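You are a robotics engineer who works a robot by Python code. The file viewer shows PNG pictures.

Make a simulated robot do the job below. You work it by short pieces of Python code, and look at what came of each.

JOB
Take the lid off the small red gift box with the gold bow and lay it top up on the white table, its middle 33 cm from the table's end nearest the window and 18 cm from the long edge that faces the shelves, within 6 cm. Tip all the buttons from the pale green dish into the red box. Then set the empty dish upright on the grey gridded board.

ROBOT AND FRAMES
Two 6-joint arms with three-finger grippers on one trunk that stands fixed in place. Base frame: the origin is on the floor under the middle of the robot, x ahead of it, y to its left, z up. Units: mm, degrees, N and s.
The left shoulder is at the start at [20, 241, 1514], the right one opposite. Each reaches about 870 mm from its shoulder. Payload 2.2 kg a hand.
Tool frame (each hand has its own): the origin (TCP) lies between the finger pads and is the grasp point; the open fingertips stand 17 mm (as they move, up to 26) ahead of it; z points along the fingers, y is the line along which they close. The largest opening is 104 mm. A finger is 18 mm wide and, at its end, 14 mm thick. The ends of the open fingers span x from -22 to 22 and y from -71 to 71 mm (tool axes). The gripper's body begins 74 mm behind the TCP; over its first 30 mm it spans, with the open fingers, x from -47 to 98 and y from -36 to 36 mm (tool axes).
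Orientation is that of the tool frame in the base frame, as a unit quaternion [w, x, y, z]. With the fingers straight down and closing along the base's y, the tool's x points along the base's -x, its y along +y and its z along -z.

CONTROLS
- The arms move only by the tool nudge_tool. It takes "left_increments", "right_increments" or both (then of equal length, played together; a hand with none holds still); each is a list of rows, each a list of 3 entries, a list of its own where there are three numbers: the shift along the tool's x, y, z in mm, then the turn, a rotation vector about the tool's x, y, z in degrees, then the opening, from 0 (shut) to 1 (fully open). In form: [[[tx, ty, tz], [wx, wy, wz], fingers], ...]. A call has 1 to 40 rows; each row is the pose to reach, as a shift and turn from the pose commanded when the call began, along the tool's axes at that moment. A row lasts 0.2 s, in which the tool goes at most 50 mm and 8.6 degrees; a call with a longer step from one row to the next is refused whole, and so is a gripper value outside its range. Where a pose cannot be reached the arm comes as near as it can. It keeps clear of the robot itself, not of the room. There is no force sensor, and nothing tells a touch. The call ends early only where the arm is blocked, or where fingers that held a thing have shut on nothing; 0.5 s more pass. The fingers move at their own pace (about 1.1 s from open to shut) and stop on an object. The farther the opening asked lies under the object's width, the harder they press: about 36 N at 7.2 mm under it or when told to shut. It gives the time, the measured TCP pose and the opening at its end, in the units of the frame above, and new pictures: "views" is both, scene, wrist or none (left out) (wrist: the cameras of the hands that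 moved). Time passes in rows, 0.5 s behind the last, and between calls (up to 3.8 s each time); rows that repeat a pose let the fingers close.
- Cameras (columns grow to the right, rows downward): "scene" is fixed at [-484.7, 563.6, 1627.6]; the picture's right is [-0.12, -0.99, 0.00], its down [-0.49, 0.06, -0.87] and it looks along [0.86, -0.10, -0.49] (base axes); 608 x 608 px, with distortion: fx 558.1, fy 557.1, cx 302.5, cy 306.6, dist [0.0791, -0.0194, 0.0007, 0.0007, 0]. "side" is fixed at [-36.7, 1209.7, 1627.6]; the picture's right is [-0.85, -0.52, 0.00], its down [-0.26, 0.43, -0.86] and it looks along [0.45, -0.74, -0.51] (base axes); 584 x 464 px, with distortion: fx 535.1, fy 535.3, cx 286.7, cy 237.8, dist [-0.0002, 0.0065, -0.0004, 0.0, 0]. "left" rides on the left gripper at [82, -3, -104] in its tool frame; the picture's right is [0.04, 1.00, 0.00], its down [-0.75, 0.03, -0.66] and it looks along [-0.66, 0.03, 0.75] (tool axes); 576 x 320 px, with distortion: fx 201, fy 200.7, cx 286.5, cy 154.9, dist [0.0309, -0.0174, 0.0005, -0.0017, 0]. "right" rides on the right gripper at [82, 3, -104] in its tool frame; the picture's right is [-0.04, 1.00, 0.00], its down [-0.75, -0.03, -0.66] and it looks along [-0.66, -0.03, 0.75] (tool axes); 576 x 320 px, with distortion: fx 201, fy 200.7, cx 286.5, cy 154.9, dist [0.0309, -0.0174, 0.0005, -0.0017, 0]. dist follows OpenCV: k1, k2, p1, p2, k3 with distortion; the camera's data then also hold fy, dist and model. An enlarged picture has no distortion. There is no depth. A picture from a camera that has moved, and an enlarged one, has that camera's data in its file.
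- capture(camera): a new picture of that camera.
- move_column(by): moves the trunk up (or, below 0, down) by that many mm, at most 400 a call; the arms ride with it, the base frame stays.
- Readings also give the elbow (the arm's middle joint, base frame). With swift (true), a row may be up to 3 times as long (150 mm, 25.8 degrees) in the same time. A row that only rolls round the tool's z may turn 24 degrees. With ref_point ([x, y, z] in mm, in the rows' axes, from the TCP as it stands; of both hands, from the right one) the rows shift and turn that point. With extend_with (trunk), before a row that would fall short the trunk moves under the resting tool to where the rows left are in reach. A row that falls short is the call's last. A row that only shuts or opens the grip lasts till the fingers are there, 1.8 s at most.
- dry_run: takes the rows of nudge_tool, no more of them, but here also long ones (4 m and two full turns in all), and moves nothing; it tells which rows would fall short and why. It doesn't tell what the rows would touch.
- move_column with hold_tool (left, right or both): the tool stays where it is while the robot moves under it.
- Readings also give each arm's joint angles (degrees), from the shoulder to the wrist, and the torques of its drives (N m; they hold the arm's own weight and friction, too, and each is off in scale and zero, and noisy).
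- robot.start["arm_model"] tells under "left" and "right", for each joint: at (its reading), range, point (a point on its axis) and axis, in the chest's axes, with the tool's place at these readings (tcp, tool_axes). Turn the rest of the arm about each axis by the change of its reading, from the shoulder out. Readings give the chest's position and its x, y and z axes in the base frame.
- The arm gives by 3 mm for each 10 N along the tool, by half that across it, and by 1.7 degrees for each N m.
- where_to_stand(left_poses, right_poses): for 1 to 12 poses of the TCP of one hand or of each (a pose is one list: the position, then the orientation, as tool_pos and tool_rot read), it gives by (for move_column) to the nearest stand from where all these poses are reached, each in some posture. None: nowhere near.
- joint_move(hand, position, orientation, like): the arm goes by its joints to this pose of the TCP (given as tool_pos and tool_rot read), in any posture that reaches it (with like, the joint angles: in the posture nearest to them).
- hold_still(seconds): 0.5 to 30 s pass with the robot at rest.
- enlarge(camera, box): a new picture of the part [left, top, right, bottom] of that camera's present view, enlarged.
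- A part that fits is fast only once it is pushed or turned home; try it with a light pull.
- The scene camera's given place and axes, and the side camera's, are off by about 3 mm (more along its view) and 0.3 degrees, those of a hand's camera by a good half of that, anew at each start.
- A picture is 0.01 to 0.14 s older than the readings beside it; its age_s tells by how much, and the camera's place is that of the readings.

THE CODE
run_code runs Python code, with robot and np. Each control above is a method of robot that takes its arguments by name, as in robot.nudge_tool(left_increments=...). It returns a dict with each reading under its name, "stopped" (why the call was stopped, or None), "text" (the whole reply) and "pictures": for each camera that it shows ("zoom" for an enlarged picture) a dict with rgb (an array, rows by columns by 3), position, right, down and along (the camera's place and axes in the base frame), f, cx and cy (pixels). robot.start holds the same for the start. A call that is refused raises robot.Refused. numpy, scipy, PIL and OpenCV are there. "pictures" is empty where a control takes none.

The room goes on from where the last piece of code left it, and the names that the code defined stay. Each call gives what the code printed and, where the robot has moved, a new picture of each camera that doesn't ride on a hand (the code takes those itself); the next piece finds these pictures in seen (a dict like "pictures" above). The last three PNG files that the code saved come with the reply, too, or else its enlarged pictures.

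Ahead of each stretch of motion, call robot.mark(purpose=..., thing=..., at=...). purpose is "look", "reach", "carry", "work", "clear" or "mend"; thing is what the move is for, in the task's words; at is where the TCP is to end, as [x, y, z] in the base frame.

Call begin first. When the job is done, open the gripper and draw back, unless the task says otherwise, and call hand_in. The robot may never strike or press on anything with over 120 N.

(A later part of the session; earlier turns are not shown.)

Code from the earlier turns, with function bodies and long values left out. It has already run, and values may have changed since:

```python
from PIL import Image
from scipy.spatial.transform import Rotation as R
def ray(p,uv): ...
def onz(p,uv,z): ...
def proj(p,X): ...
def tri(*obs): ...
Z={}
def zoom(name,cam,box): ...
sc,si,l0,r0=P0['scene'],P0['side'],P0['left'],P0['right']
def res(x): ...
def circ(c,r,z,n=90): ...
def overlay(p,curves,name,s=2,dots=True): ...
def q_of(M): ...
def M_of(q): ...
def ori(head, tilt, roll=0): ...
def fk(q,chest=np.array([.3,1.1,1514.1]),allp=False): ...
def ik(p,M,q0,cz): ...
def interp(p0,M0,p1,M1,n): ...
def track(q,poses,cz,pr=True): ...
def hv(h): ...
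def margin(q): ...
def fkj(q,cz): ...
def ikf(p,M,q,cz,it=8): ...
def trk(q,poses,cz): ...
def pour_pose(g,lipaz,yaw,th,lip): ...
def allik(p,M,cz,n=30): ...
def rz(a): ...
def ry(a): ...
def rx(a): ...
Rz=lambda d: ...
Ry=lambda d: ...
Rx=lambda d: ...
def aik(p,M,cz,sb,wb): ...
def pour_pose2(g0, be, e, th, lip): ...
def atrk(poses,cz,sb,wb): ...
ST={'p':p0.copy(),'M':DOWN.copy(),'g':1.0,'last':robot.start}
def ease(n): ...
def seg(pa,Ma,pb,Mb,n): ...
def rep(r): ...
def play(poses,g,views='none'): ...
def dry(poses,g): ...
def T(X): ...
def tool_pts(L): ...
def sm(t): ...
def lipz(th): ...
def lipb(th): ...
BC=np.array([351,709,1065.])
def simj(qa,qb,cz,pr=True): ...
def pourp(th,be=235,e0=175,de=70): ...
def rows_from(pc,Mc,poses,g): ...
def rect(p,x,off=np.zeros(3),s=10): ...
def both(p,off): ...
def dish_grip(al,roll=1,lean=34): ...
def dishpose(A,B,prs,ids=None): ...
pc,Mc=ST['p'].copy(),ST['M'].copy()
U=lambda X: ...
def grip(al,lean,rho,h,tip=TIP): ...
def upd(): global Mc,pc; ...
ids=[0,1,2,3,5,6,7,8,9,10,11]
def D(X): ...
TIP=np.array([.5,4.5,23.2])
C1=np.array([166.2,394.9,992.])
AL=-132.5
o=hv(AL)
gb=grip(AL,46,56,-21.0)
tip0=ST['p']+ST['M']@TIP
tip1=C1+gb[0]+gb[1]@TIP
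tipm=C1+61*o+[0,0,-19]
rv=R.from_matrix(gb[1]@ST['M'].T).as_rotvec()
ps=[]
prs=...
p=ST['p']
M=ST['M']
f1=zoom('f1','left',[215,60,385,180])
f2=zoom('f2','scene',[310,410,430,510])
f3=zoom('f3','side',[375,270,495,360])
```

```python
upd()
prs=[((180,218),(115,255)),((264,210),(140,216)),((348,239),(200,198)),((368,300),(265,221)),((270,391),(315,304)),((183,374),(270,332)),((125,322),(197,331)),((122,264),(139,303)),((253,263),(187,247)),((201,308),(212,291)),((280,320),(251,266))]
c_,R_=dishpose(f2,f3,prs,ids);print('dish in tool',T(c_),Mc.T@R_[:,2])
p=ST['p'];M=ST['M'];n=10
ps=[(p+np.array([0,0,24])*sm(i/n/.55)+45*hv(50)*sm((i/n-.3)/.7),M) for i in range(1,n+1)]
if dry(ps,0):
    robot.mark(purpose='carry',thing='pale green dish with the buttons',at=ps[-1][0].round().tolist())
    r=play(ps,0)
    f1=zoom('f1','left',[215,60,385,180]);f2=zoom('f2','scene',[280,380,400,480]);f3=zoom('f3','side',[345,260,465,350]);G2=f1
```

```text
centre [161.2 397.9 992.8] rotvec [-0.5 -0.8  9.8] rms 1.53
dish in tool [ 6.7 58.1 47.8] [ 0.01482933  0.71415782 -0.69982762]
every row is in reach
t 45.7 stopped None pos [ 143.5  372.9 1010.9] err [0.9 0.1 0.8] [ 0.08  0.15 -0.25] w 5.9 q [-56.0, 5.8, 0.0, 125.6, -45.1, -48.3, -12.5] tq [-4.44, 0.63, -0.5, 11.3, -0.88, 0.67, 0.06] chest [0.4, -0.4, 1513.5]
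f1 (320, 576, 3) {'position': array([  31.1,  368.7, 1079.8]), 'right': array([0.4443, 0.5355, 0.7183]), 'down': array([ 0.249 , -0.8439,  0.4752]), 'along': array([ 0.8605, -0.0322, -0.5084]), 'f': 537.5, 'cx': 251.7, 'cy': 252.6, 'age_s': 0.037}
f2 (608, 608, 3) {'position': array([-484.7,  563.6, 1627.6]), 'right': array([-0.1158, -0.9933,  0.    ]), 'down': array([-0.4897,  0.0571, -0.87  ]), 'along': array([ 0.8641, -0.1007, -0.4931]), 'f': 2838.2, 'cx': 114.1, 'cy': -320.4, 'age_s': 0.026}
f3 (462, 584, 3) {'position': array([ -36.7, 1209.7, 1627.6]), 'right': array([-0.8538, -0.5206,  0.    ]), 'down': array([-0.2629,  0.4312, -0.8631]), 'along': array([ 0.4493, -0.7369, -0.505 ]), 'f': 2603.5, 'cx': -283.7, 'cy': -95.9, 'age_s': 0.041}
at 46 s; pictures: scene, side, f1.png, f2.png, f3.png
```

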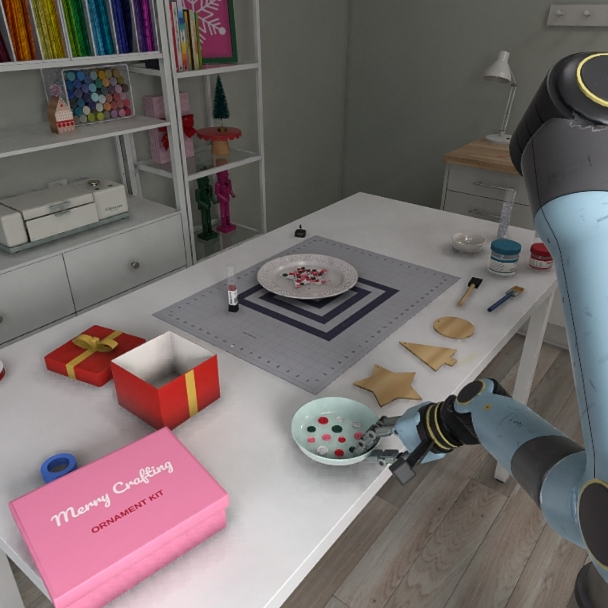

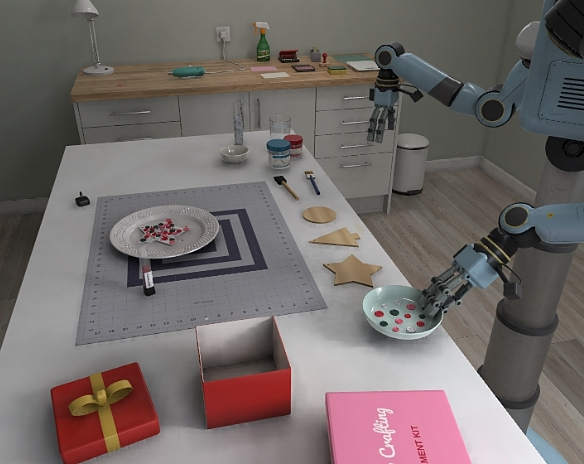

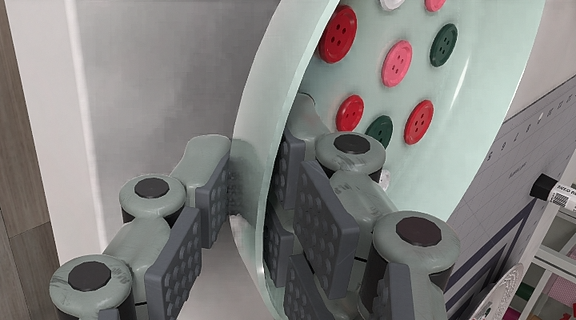

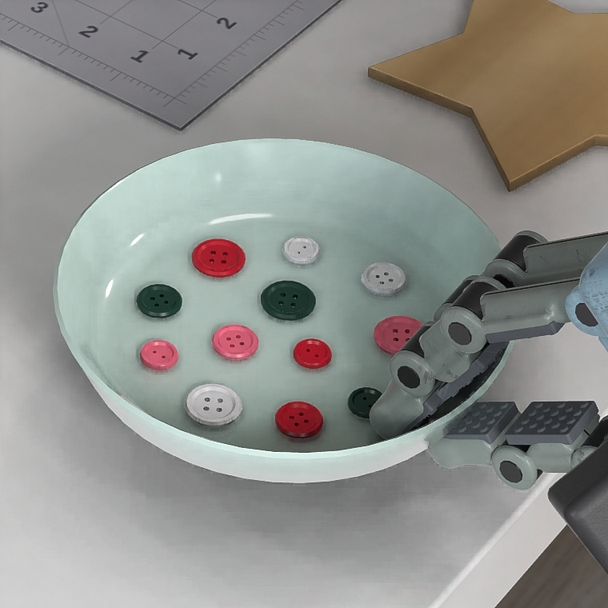

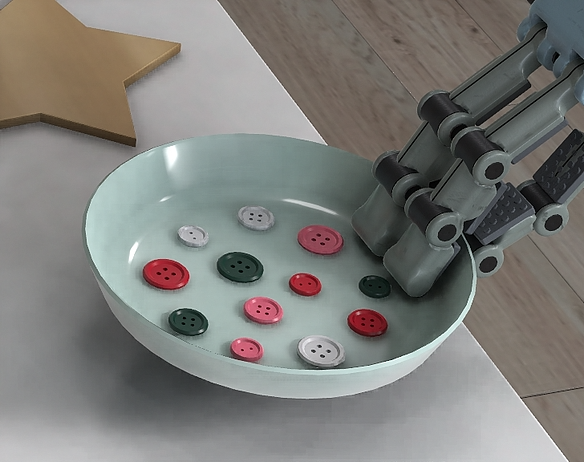

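```python
upd()
prs=[((219,256),(166,273)),((301,250),(193,235)),((384,277),(256,217)),((400,335),(321,239)),((300,418),(368,321)),((214,404),(321,350)),((159,353),(246,348)),((159,299),(188,320)),((288,299),(240,266)),((236,341),(263,309)),((313,353),(305,283))]
c_,R_=dishpose(f2,f3,prs,ids);print('dish in tool',T(c_),Mc.T@R_[:,2])
for nm,obs in [('f joint',[(f2,(409,377)),(f3,(447,233))]),('t joint',[(f2,(510,471)),(f3,(488,264))])]:
    X,e=tri(*obs);print(nm,X,e,T(X))
dc=T(c_)-np.array([.5,4.3,0]);dn=Mc.T@R_[:,2]
ex=np.array([0,0,24.])-dc;ex-=dn*(ex@dn);ex/=np.linalg.norm(ex);DT=np.c_[ex,np.cross(dn,ex),dn]  # dish axes in tool
g0=(-DT.T@dc,DT.T);print(g0)
cloudD=np.vstack([circ((0,0),r_,h_,73) for r_,h_ in [(73,0),(69.3,-8),(65.6,-16),(60,-22),(53,-24),(40,-24),(25,-24)]])
cloudT=np.vstack([cloudD@DT.T+dc,[[x,y,z] for x in(-22,22) for y in(-30,30) for z in(0,-40)],[[x,y,26] for x in(-22,22) for y in(-16,16)],[[x,y,z] for x in(-47,50,108) for y in(-36,0,36) for z in(-74,-130)]])
def clr(p,M):
    X=(cloudT@M.T+p-BC)@Rz(45);m=np.max(np.abs(X[:,:2]),1)
    dxy=np.where(m<64,64-m,np.linalg.norm(np.maximum(np.abs(X[:,:2])-65,0),axis=1))
    return np.hypot(dxy,np.maximum(X[:,2],0)).min()
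def lipz(th):return np.interp(th,[0,12,25,55,85,130],[45,30,18,2,-10,-10])
def lipb(th):return np.interp(th,[0,60,120],[18,15,5])
def pourp(th,be=235,e0=165,de=75):
    e=e0+de*th/120;return pour_pose2(g0,be,e,th,BC+[0,0,lipz(th)]-lipb(th)*hv(e))
for th in range(0,131,10):
    p,M=pourp(th);r=aik(p,M,1513,0,1);print(th,round(clr(p,M),1),p.round(),r[0].round(),r[1].round(),r[2].round())
cA=ST['p']+ST['M']@dc;pB,MB=pourp(0);cB=pB+MB@dc;rv=R.from_matrix(MB@ST['M'].T).as_rotvec();n=17;carry=[]
for i in range(1,n+1):
    t=sm(i/n);M=R.from_rotvec(rv*t).as_matrix()@ST['M']
    c=(1-t)**2*cA+2*t*(1-t)*np.array([350,500,0])+t*t*cB;c[2]=cA[2]+(cB[2]-cA[2])*sm(i/n/.55)+10*np.sin(np.pi*t)
    carry.append((c-M@dc,M))
print([round(clr(*x)) for x in carry]);r=atrk(carry,1513,0,1);print(r[1:]);dry(carry+[pourp(th) for th in range(10,121,10)],0)
```

```text
centre [ 189.8  431.1 1018.8] rotvec [ 0.1 -0.6  9.9] rms 1.52
dish in tool [ 5.5 57.3 47.8] [ 0.00844132  0.71239834 -0.70172455]
f joint [ 135.   402.7 1029.3] [0.3, 0.3] [26.5 24.4 -1.2]
t joint [124.1 372.4 998.6] [0.4, 0.4] [ 13.9 -18.3  -1.2]
(array([71.40607968, -1.37503183, -4.25688519]), array([[-0.08869874, -0.69844997, -0.71014095],
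       [-0.99602273,  0.06823661,  0.05729299],
       [ 0.00844132,  0.71239834, -0.70172455]]))
0 21.0 [ 462.  618. 1106.] [ 28.  27.  64. -22. -96.  -1.] [ 193.  396. 1258.] [ 502.  472. 1255.]
10 14.5 [ 470.  631. 1113.] [ 29.  30.  64. -15. -94.   8.] [ 191.  412. 1267.] [ 499.  494. 1273.]
20 11.1 [ 473.  644. 1122.] [ 28.  33.  67.  -9. -92.  18.] [ 181.  429. 1273.] [ 488.  513. 1288.]
30 9.7 [ 471.  657. 1133.] [ 25.  37.  71.  -4. -90.  29.] [ 164.  447. 1276.] [ 471.  527. 1300.]
40 9.6 [ 465.  669. 1144.] [ 21.  40.  76.  -0. -88.  42.] [ 142.  464. 1279.] [ 451.  534. 1307.]
50 10.4 [ 455.  678. 1153.] [ 16.  44.  81.   1. -85.  55.] [ 117.  478. 1281.] [ 429.  534. 1308.]
60 12.8 [ 443.  683. 1161.] [ 10.  46.  85.  -1. -83.  70.] [  94.  487. 1283.] [ 409.  528. 1301.]
70 17.6 [ 429.  684. 1166.] [  6.  46.  89.  -7. -83.  84.] [  74.  490. 1280.] [ 392.  515. 1288.]
80 16.8 [ 414.  681. 1167.] [  3.  45.  92. -16. -83.  96.] [  62.  482. 1270.] [ 380.  497. 1269.]
90 16.4 [ 401.  674. 1168.] [  1.  40.  92. -28. -85. 107.] [  57.  464. 1252.] [ 375.  478. 1244.]
100 16.5 [ 390.  664. 1167.] [  2.  35.  89. -41. -87. 116.] [  61.  438. 1233.] [ 378.  458. 1216.]
110 16.4 [ 382.  651. 1162.] [  4.  29.  84. -55. -89. 126.] [  74.  409. 1216.] [ 389.  440. 1183.]
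120 14.9 [ 378.  638. 1155.] [  9.  24.  74. -68. -92. 137.] [  99.  380. 1207.] [ 408.  428. 1147.]
130 12.6 [ 379.  626. 1144.] [ 16.  20.  58. -79. -96. 150.] [ 140.  359. 1211.] [ 433.  424. 1107.]
[174, 165, 150, 132, 110, 89, 70, 51, 37, 30, 29, 27, 25, 24, 22, 21, 21]
(10.421164326031374, np.float64(291.55140160428454), np.float64(593.1697091554568), np.float64(1160.838815266898))
every row is in reach
at 46 s; pictures: scene, side
```

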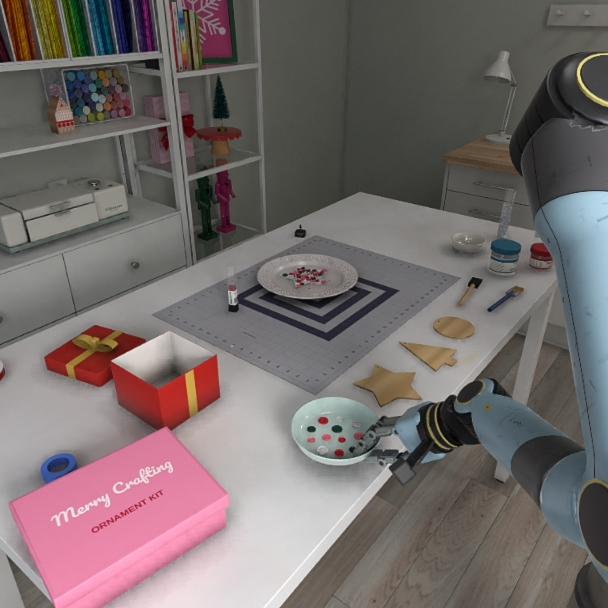

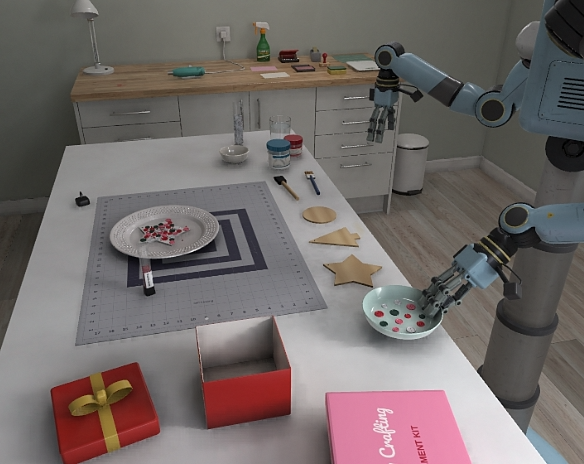

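```python
robot.mark(purpose='carry',thing='pale green dish with the buttons',at=carry[-1][0].round().tolist())
r=play(carry,0);upd()
f2=zoom('f2','scene',[100,260,270,430]);f3=zoom('f3','side',[130,230,330,400]);f1=zoom('f1','left',[215,60,385,180])
def rimnow():return (circ((0,0),73,0)@DT.T+dc)@Mc.T+pc
boxrim=np.array([BC+91*hv(a) for a in(0,90,180,270,360)])
overlay(f2,[rimnow(),boxrim],'o1.png',1.5,False);overlay(f3,[rimnow(),boxrim],'o2.png',1.5,False)
```

```text
t 49.6 stopped None pos [ 463.5  617.4 1106.1] err [ 1.5 -0.5  0.4] [ 0.2   0.08 -0.11] w 5.9 q [28.6, 26.7, 0.0, 63.1, -22.4, -95.5, -1.1] tq [13.46, 9.1, -0.5, 10.93, -1.0, 0.2, -0.06] chest [0.9, -0.2, 1513.5]
f2 (608, 608, 3) {'position': array([-484.7,  563.6, 1627.6]), 'right': array([-0.1158, -0.9933,  0.    ]), 'down': array([-0.4897,  0.0571, -0.87  ]), 'along': array([ 0.8641, -0.1007, -0.4931]), 'f': 1999.6, 'cx': 721.2, 'cy': 167.0, 'age_s': 0.031}
f3 (462, 584, 3) {'position': array([ -36.7, 1209.7, 1627.6]), 'right': array([-0.8538, -0.5206,  0.    ]), 'down': array([-0.2629,  0.4312, -0.8631]), 'along': array([ 0.4493, -0.7369, -0.505 ]), 'f': 1454.9, 'cx': 446.1, 'cy': 21.1, 'age_s': 0.046}
f1 (320, 576, 3) {'position': array([ 403.8,  522.7, 1175.5]), 'right': array([-0.2138,  0.6666,  0.7141]), 'down': array([ 0.8473, -0.2372,  0.4752]), 'along': array([ 0.4861,  0.7067, -0.5141]), 'f': 537.5, 'cx': 251.7, 'cy': 252.6, 'age_s': 0.042}
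at 50 s; pictures: scene, side, f1.png, o1.png, o2.png
```

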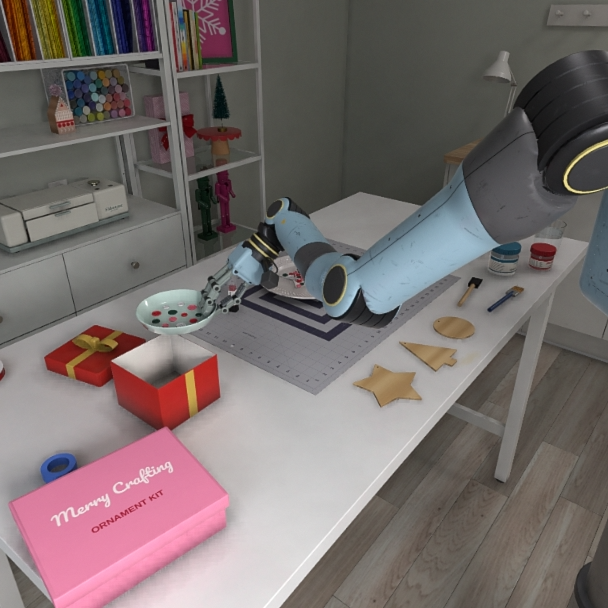

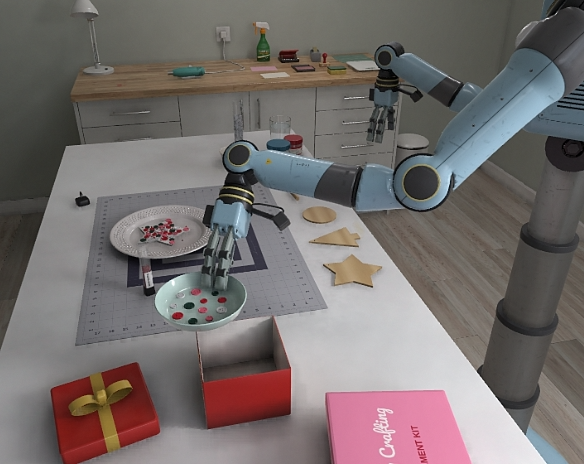

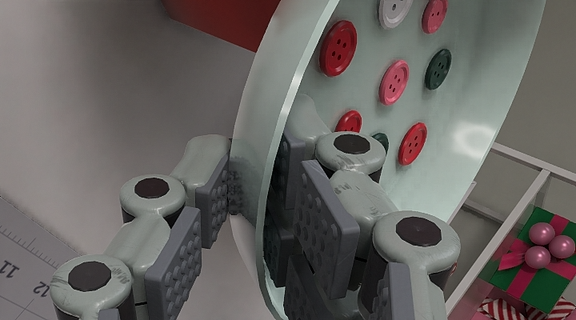

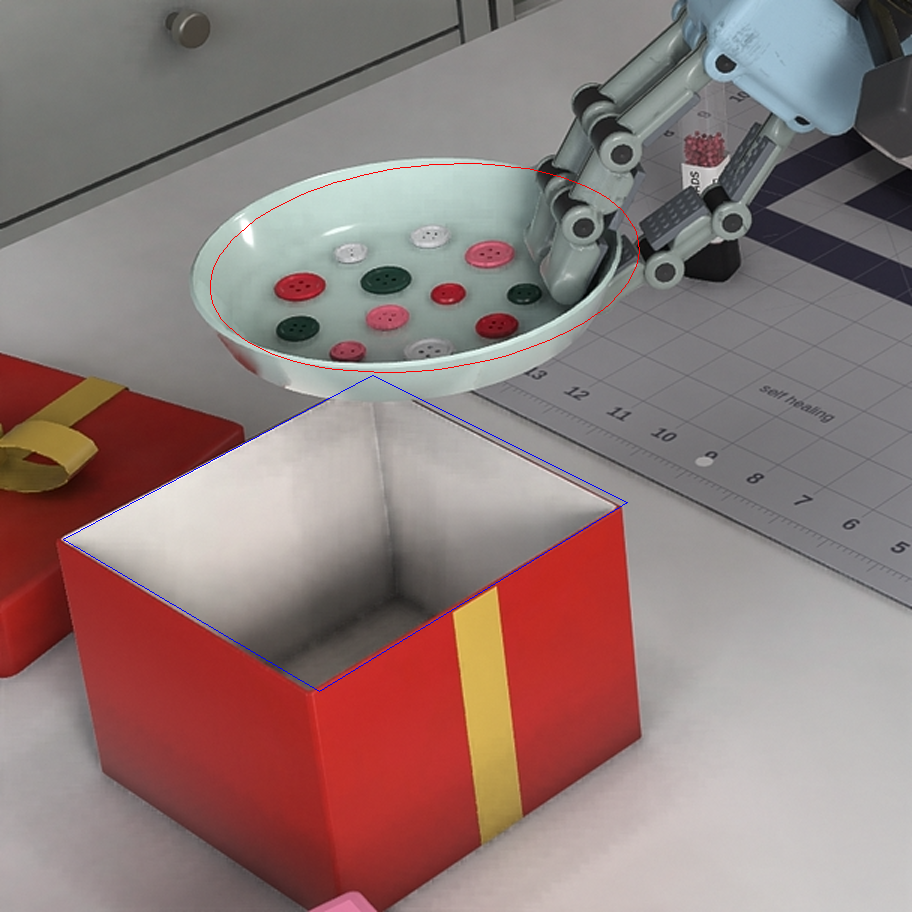

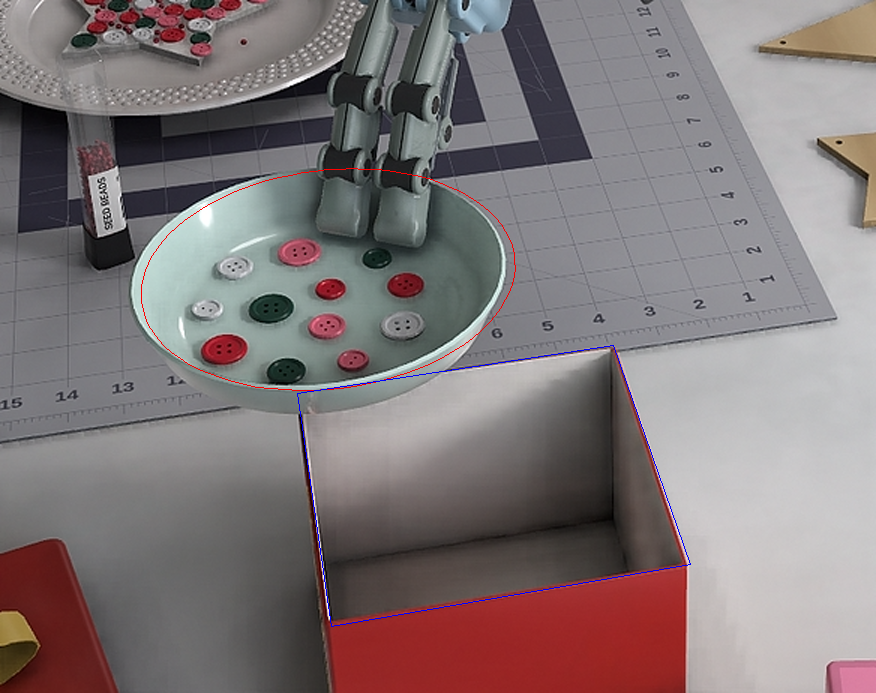

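```python
pr15=[((300,285),(224,348)),((351,252),(207,308)),((430,236),(235,266)),((490,252),(299,251)),((497,324),(406,284)),((429,350),(403,324)),((348,350),(353,359)),((298,327),(286,369)),((386,278),(271,307)),((388,316),(327,325)),((449,292),(330,288))]
prs=[((np.array(u)+.5)/1.5-.5,(np.array(v)+.5)/1.5-.5) for u,v in pr15]
c_,R_=dishpose(f2,f3,prs,ids);print('dish in tool',T(c_),Mc.T@R_[:,2])
for nm,u,v in [('f joint',(584,228),(424,180)),('t joint',(662,272),None),('f joint2',(622,154),(436,106)),('t joint2',(732,222),(448,135))]:
    if v:X,e=tri((f2,(np.array(u)+.5)/1.5-.5),(f3,(np.array(v)+.5)/1.5-.5));print(nm,X,e,T(X))
print('tool yaw change',np.degrees(rv))
G3=f1
Image.fromarray(np.concatenate([G2['rgb'],G3['rgb']],0)).resize((1152,1280),Image.LANCZOS).save('cmp.png')
```

```text
centre [ 445.6  692.3 1113.9] rotvec [ 0.4 -0.1 64.6] rms 1.34
dish in tool [-1.8 59.4 49.6] [ 0.00894109  0.70995813 -0.70418713]
f joint [ 434.6  629.6 1123.7] [0.3, 0.3] [25.  25.8  1.6]
f joint2 [ 437.8  614.6 1150.1] [0.4, 0.4] [ 26.   34.  -27.8]
t joint2 [ 460.5  579.2 1108.7] [0.4, 0.4] [ 12.7 -23.5 -27.6]
tool yaw change [-0.45462831  0.63110162 57.41262426]
at 50 s; pictures: cmp.png
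```

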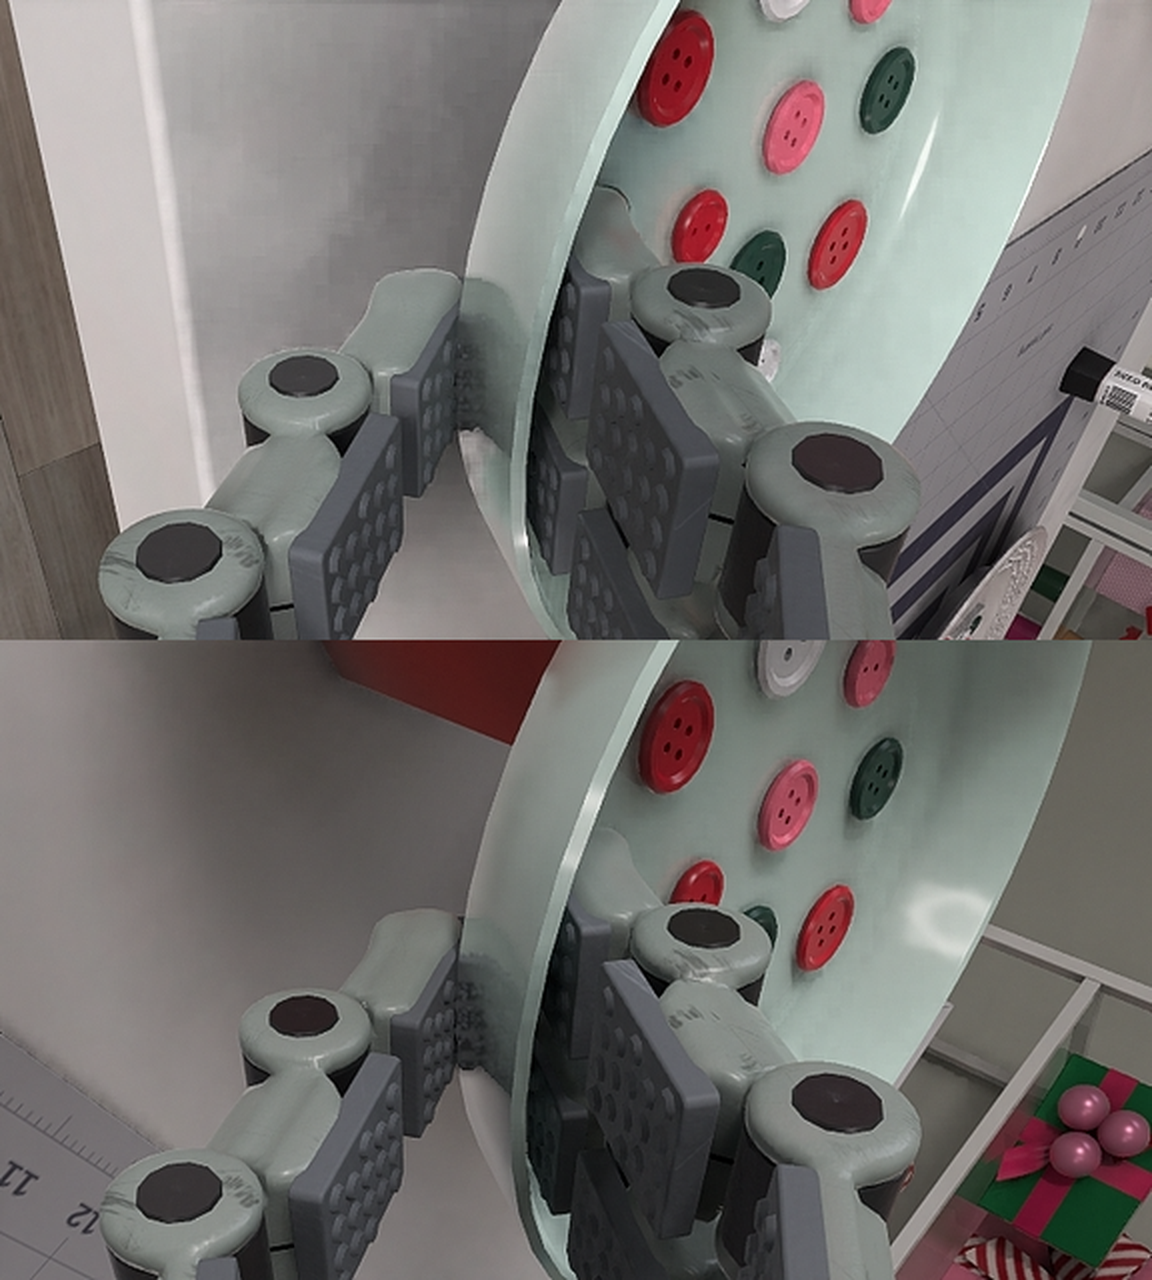

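```python
def setdish(c,n):
    global dc,dn,DT,g0,cloudT
    dc=np.array(c,float);dn=np.array(n)/np.linalg.norm(n)
    ex=np.array([0,4,24.])-dc;ex-=dn*(ex@dn);ex/=np.linalg.norm(ex);DT=np.c_[ex,np.cross(dn,ex),dn];g0=(-DT.T@dc,DT.T)
    cloudT[:len(cloudD)]=cloudD@DT.T+dc
setdish([-1.8,57.5,49],Mc.T@R_[:,2]);BC=np.array([350.5,709.9,1065])
def pourp(th,be=240,e0=164,de=76):
    e=e0+de*th/120;return pour_pose2(g0,be,e,th,BC+[0,0,lipz(th)+1]-lipb(th)*hv(e))
pa_,Ma_=pourp(0);dp=ST['p']-pa_;dr=R.from_matrix(ST['M']@Ma_.T).as_rotvec();print(dp,np.degrees(dr))
ths=[2,6,11,16,20,24,28,32,36,40,44,48,52,55,57];ps=[]
for th in ths:
    k=1-sm(th/16);p,M=pourp(th);ps.append((p+dp*k,R.from_rotvec(dr*k).as_matrix()@M))
print([round(clr(*x)) for x in ps])
if dry(ps+[pourp(th) for th in range(60,126,10)],0):
    robot.mark(purpose='work',thing='tip the buttons from the dish into the red box',at=pourp(110)[0].round().tolist())
    r=play(ps,0);upd()
    f2=zoom('f2','scene',[90,260,260,430]);f3=zoom('f3','side',[140,230,340,400]);f1=zoom('f1','left',[215,60,385,180])
    boxrim=np.array([BC+91*hv(a) for a in(0,90,180,270,360)])
    overlay(f2,[rimnow(),boxrim],'o1.png',1.5,False);overlay(f3,[rimnow(),boxrim],'o2.png',1.5,False)
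```

```text
[5.02744075 5.92157196 1.04444429] [ 0.19907516  0.02541833 -1.13881981]
[22, 19, 15, 13, 12, 11, 11, 10, 10, 11, 11, 11, 12, 12, 13]
every row is in reach
t 53.1 stopped None pos [ 449.3  676.5 1157.1] err [ 0.4 -0.4 -0.1] [0.24 0.07 0.03] w 5.9 q [12.6, 44.8, 0.0, 83.8, 0.7, -84.1, 66.0] tq [10.98, 13.1, -0.54, 8.5, -0.99, 0.61, -0.11] chest [0.8, -0.1, 1513.5]
f2 (608, 608, 3) {'position': array([-484.7,  563.6, 1627.6]), 'right': array([-0.1158, -0.9933,  0.    ]), 'down': array([-0.4897,  0.0571, -0.87  ]), 'along': array([ 0.8641, -0.1007, -0.4931]), 'f': 1999.6, 'cx': 756.5, 'cy': 167.0, 'age_s': 0.037}
f3 (462, 584, 3) {'position': array([ -36.7, 1209.7, 1627.6]), 'right': array([-0.8538, -0.5206,  0.    ]), 'down': array([-0.2629,  0.4312, -0.8631]), 'along': array([ 0.4493, -0.7369, -0.505 ]), 'f': 1454.9, 'cx': 418.8, 'cy': 21.1, 'age_s': 0.019}
f1 (320, 576, 3) {'position': array([ 416.8,  548.5, 1171.6]), 'right': array([-0.9636,  0.2622,  0.0514]), 'down': array([0.066 , 0.047 , 0.9967]), 'along': array([ 0.259 ,  0.9639, -0.0626]), 'f': 537.5, 'cx': 251.7, 'cy': 252.6, 'age_s': 0.048}
at 53 s; pictures: scene, side, f1.png, o1.png, o2.png
```

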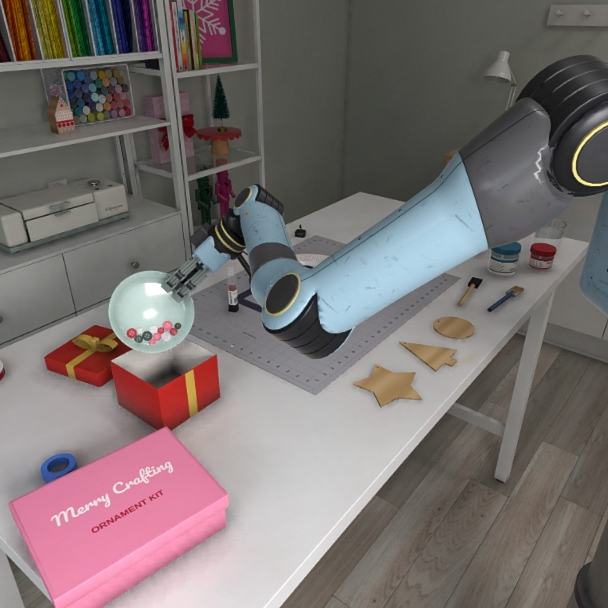

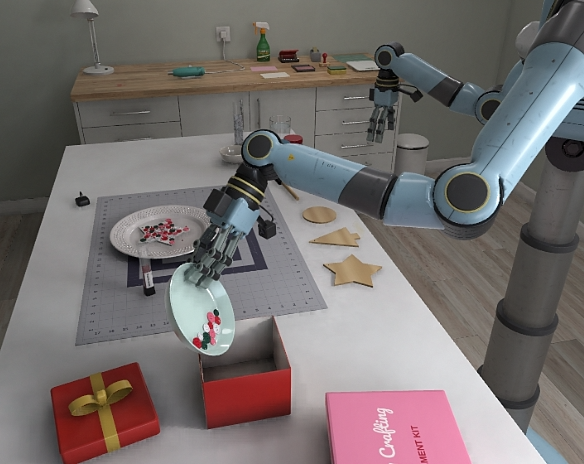

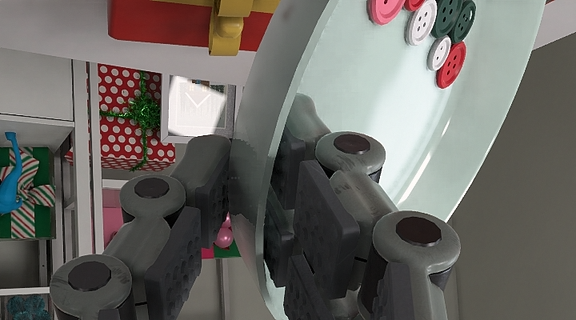

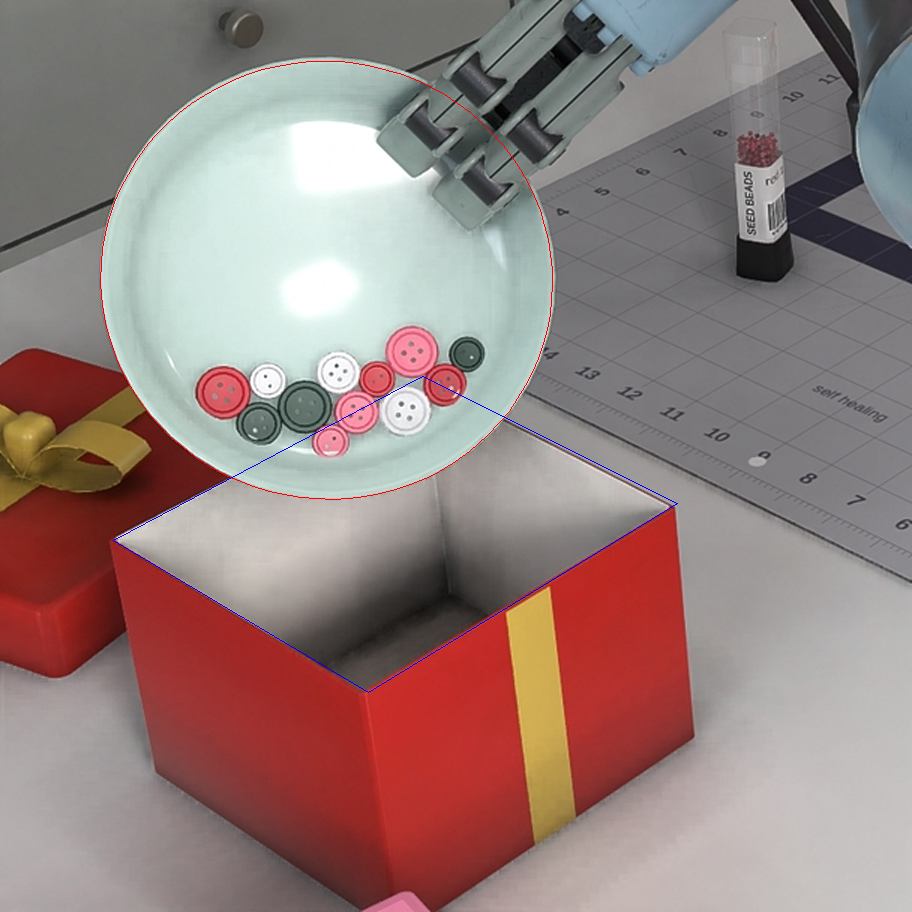

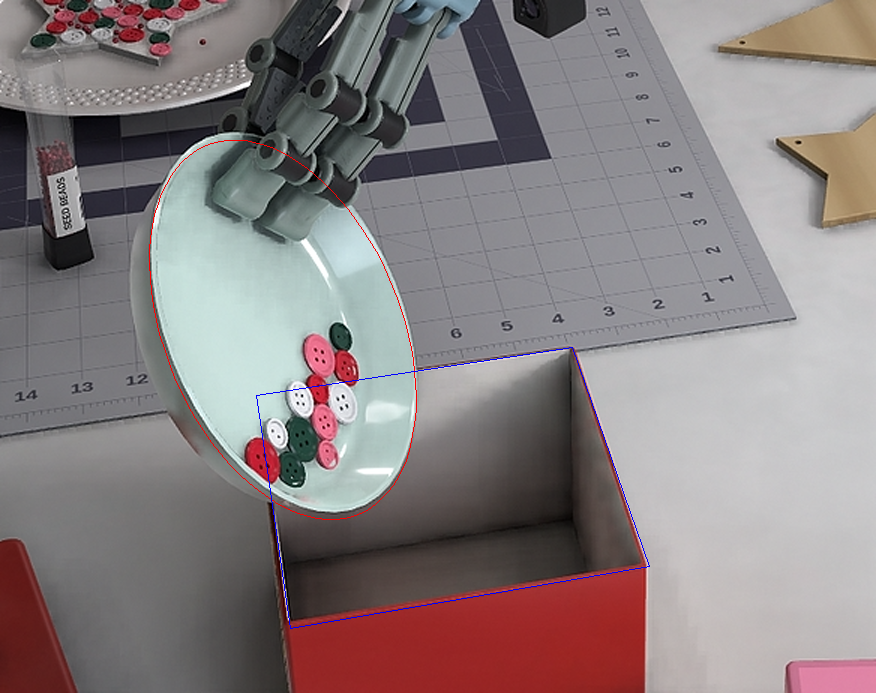

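```python
ths=[59,63,67,71,75,79,83,87,91,95,99,103,107,110,112]
ps=[pourp(th) for th in ths];print([round(clr(*x)) for x in ps])
r=play(ps,0,'wrist');upd()
Image.fromarray(r['pictures']['left']['rgb']).resize((1152,640),Image.LANCZOS).save('l1.png')
f2=zoom('f2','scene',[90,260,260,430]);f3=zoom('f3','side',[160,230,360,430])
```

```text
[13, 15, 17, 19, 18, 18, 17, 17, 17, 17, 17, 17, 17, 17, 17]
t 56.7 stopped None pos [ 388.   648.7 1161.9] err [1.4 0.2 0.3] [0.1  0.12 0.09] w 5.9 q [5.6, 28.0, 0.0, 82.1, -57.2, -88.2, 128.8] tq [8.99, 10.31, -0.44, 10.35, -1.43, 0.16, -0.09] chest [0.5, -0.1, 1513.5]
f2 (608, 608, 3) {'position': array([-484.7,  563.6, 1627.6]), 'right': array([-0.1158, -0.9933,  0.    ]), 'down': array([-0.4897,  0.0571, -0.87  ]), 'along': array([ 0.8641, -0.1007, -0.4931]), 'f': 1999.6, 'cx': 756.5, 'cy': 167.0, 'age_s': 0.027}
f3 (462, 584, 3) {'position': array([ -36.7, 1209.7, 1627.6]), 'right': array([-0.8538, -0.5206,  0.    ]), 'down': array([-0.2629,  0.4312, -0.8631]), 'along': array([ 0.4493, -0.7369, -0.505 ]), 'f': 1236.3, 'cx': 353.6, 'cy': 17.9, 'age_s': 0.041}
at 57 s; pictures: scene, side, l1.png, f2.png, f3.png
```

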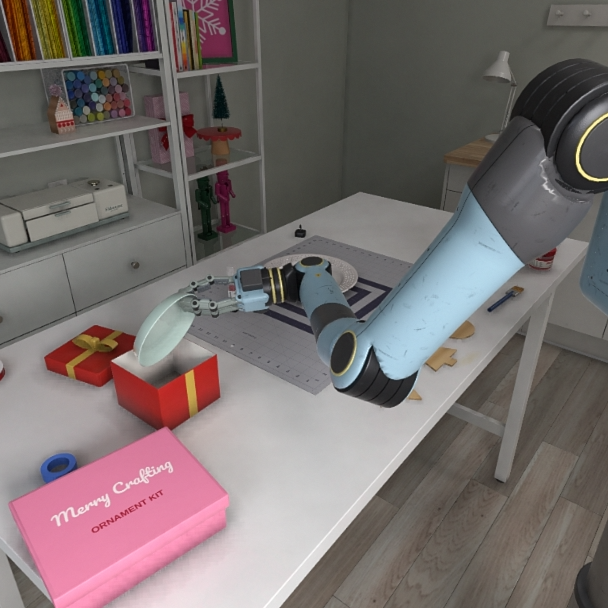

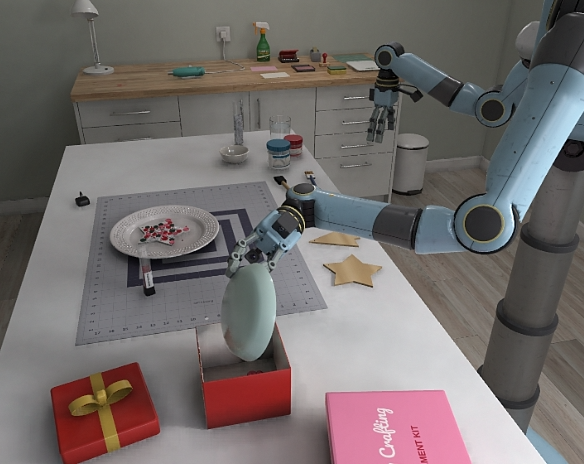

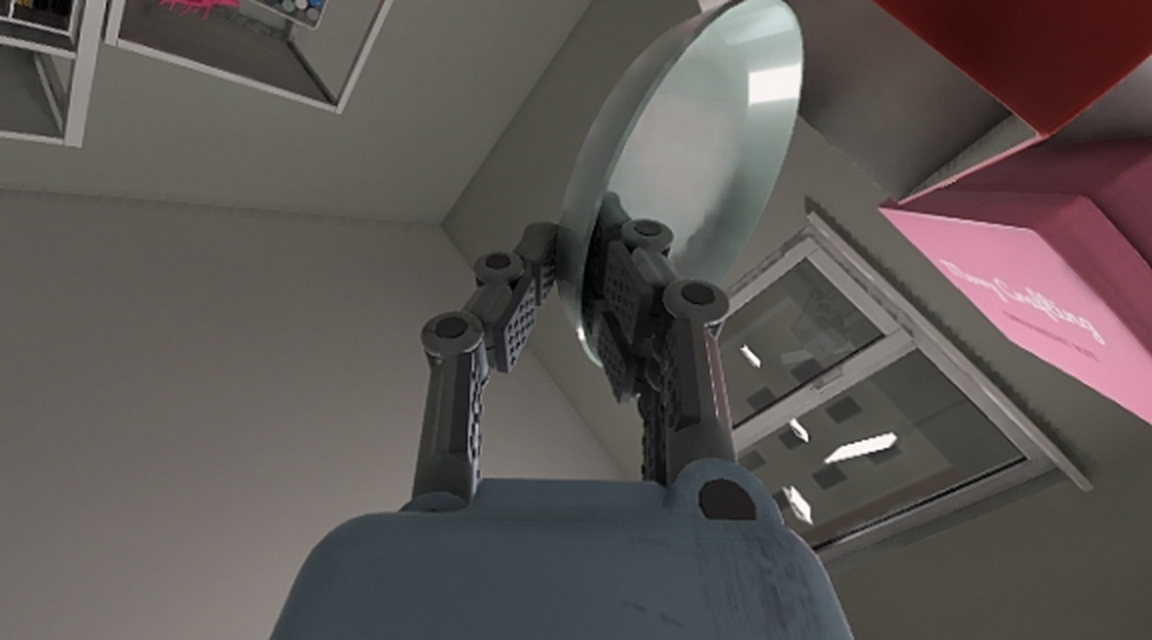

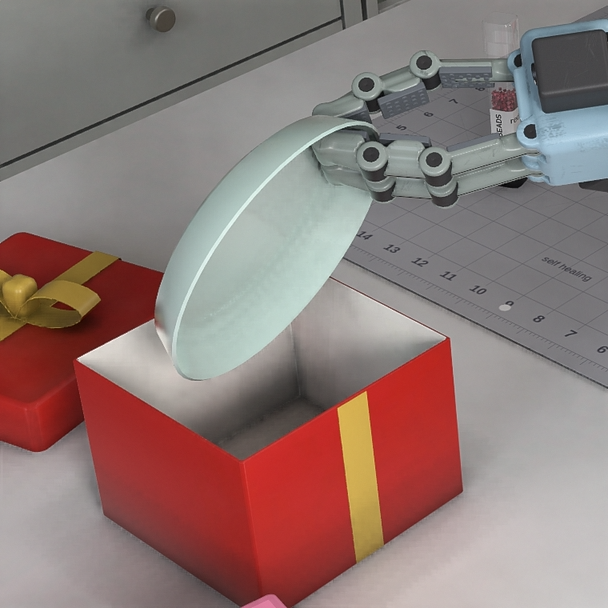

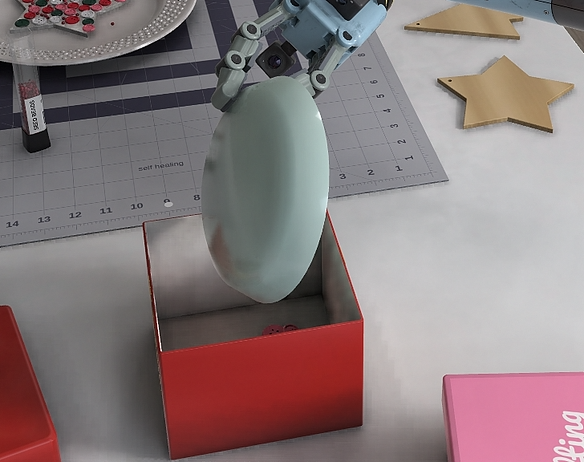

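```python
print('mat corner',tri((Z['dish_sc'],(162,81.5)),(Z['box_si'],(567,26))),'dot',tri((Z['box_sc'],(592,156)),(Z['box_si'],(165,61))),'navy',tri((sc,(330,341)),(si,(268,269))))
CM=np.array([498,436,993.6]);AM_=-105;om=hv(AM_)
def putpose(tilt,dz=0):
    Rm=Rz(AM_)@Ry(-tilt);foot=np.array([-53,0,-23.5]);c=CM+Rz(AM_)@foot-Rm@foot+[0,0,dz]
    return c+Rm@g0[0],Rm@g0[1]
pB,MB=putpose(6,9);cA=ST['p']+ST['M']@dc;cB=pB+MB@dc;rv=R.from_matrix(MB@ST['M'].T).as_rotvec();print(np.degrees(np.linalg.norm(rv)))
n=30;back=[]
for i in range(1,n+1):
    t=i/n;M=R.from_rotvec(rv*sm(t/.8)).as_matrix()@ST['M']
    c=cA+(cB-cA)*sm((t-.1)/.75);c[2]=cA[2]+22*sm(t/.2)+(cB[2]-cA[2]-22)*sm((t-.4)/.6)
    back.append((c-M@dc,M))
print([round(clr(*x)) for x in back]);print([round((cloudT@M.T+p)[:,2].min()) for p,M in back]);r=atrk(back,1513,0,1);print(r[1:],r[0][::3].round());dry(back,0)
```

```text
mat corner (array([333.4, 443.5, 970.1]), [0.6, 0.6]) dot (array([517.9, 596.9, 970.9]), [1.1, 1.1]) navy (array([513. , 387.6, 969.1]), [0.2, 0.2])
139.71179218413118
[18, 20, 23, 24, 24, 20, 15, 12, 10, 11, 15, 22, 31, 40, 51, 63, 76, 89, 103, 117, 129, 141, 150, 156, 159, 160, 160, 160, 160, 160]
[1057, 1061, 1065, 1068, 1068, 1067, 1066, 1066, 1069, 1066, 1066, 1069, 1074, 1079, 1082, 1079, 1075, 1070, 1062, 1053, 1044, 1035, 1025, 1014, 1005, 996, 989, 983, 980, 979]
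(21.9856471947531, np.float64(308.2193569600777), np.float64(548.5311570235182), np.float64(1173.9584919959725)) [[  5.  28.  83. -57. -88. 128.]
 [  2.  30.  88. -54. -87. 117.]
 [ -1.  29.  94. -51. -83.  99.]
 [ -2.  25. 100. -46. -80.  72.]
 [ -1.  20. 105. -39. -82.  42.]
 [  3.  13. 105. -36. -87.  13.]
 [  8.   6. 100. -36. -91.  -7.]
 [ 12.   1.  91. -38. -92. -16.]
 [ 14.  -1.  84. -39. -89. -15.]
 [ 14.  -1.  80. -39. -86. -13.]]
every row is in reach
at 57 s; pictures: scene, side
```

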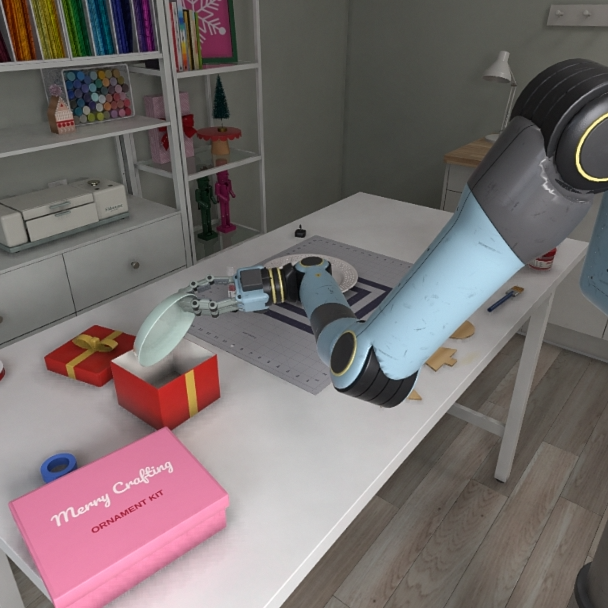

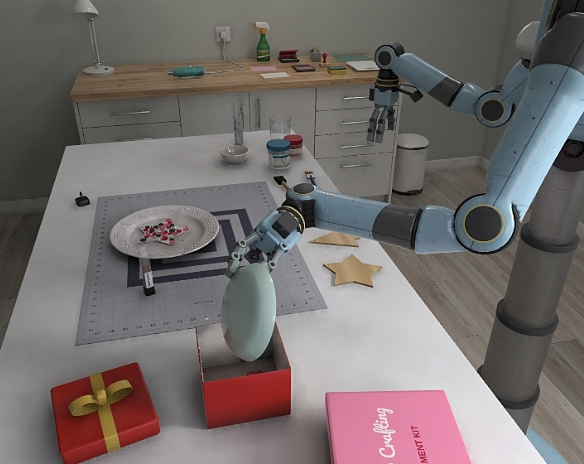

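```python
n=30;back=[]
for i in range(1,n+1):
    t=i/n;M=R.from_rotvec(rv*sm(t/.85)).as_matrix()@ST['M']
    c=cA+(cB-cA)*sm((t-.1)/.75);c[2]=cA[2]+32*sm(t/.25)+(cB[2]-cA[2]-32)*sm((t-.38)/.62)
    back.append((c-M@dc,M))
print(min(clr(*x) for x in back))
if dry(back,0):
    robot.mark(purpose='carry',thing='empty pale green dish to the grey gridded board',at=putpose(6)[0].round().tolist())
    r=play(back,0);upd()
    f2=zoom('f2','scene',[250,265,400,395]);f3=zoom('f3','side',[180,180,330,315]);f1=zoom('f1','left',[215,60,385,180])
    overlay(f2,[rimnow()],'o1.png',1.5,False);overlay(f3,[rimnow()],'o2.png',1.5,False)
```

```text
17.618443611284757
every row is in reach
t 63.2 stopped None pos [ 481.2  365.1 1009.5] err [ 1.2 -0.4 -0.1] [-0.03  0.13  0.03] w 5.9 q [14.3, -1.0, 0.0, 78.7, -39.3, -84.8, -12.2] tq [11.65, 0.52, -0.63, 12.16, -0.92, 0.46, -0.02] chest [0.7, -0.4, 1513.5]
f2 (608, 608, 3) {'position': array([-484.7,  563.6, 1627.6]), 'right': array([-0.1158, -0.9933,  0.    ]), 'down': array([-0.4897,  0.0571, -0.87  ]), 'along': array([ 0.8641, -0.1007, -0.4931]), 'f': 2267.8, 'cx': 213.0, 'cy': 208.9, 'age_s': 0.024}
f3 (462, 584, 3) {'position': array([ -36.7, 1209.7, 1627.6]), 'right': array([-0.8538, -0.5206,  0.    ]), 'down': array([-0.2629,  0.4312, -0.8631]), 'along': array([ 0.4493, -0.7369, -0.505 ]), 'f': 1832.5, 'cx': 400.4, 'cy': 197.8, 'age_s': 0.039}
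f1 (320, 576, 3) {'position': array([ 388.3,  315.9, 1088.5]), 'right': array([0.1423, 0.7621, 0.6316]), 'down': array([ 0.6535, -0.5516,  0.5183]), 'along': array([ 0.7434,  0.339 , -0.5765]), 'f': 537.5, 'cx': 251.7, 'cy': 252.6, 'age_s': 0.035}
at 63 s; pictures: scene, side, f1.png, o1.png, o2.png
```

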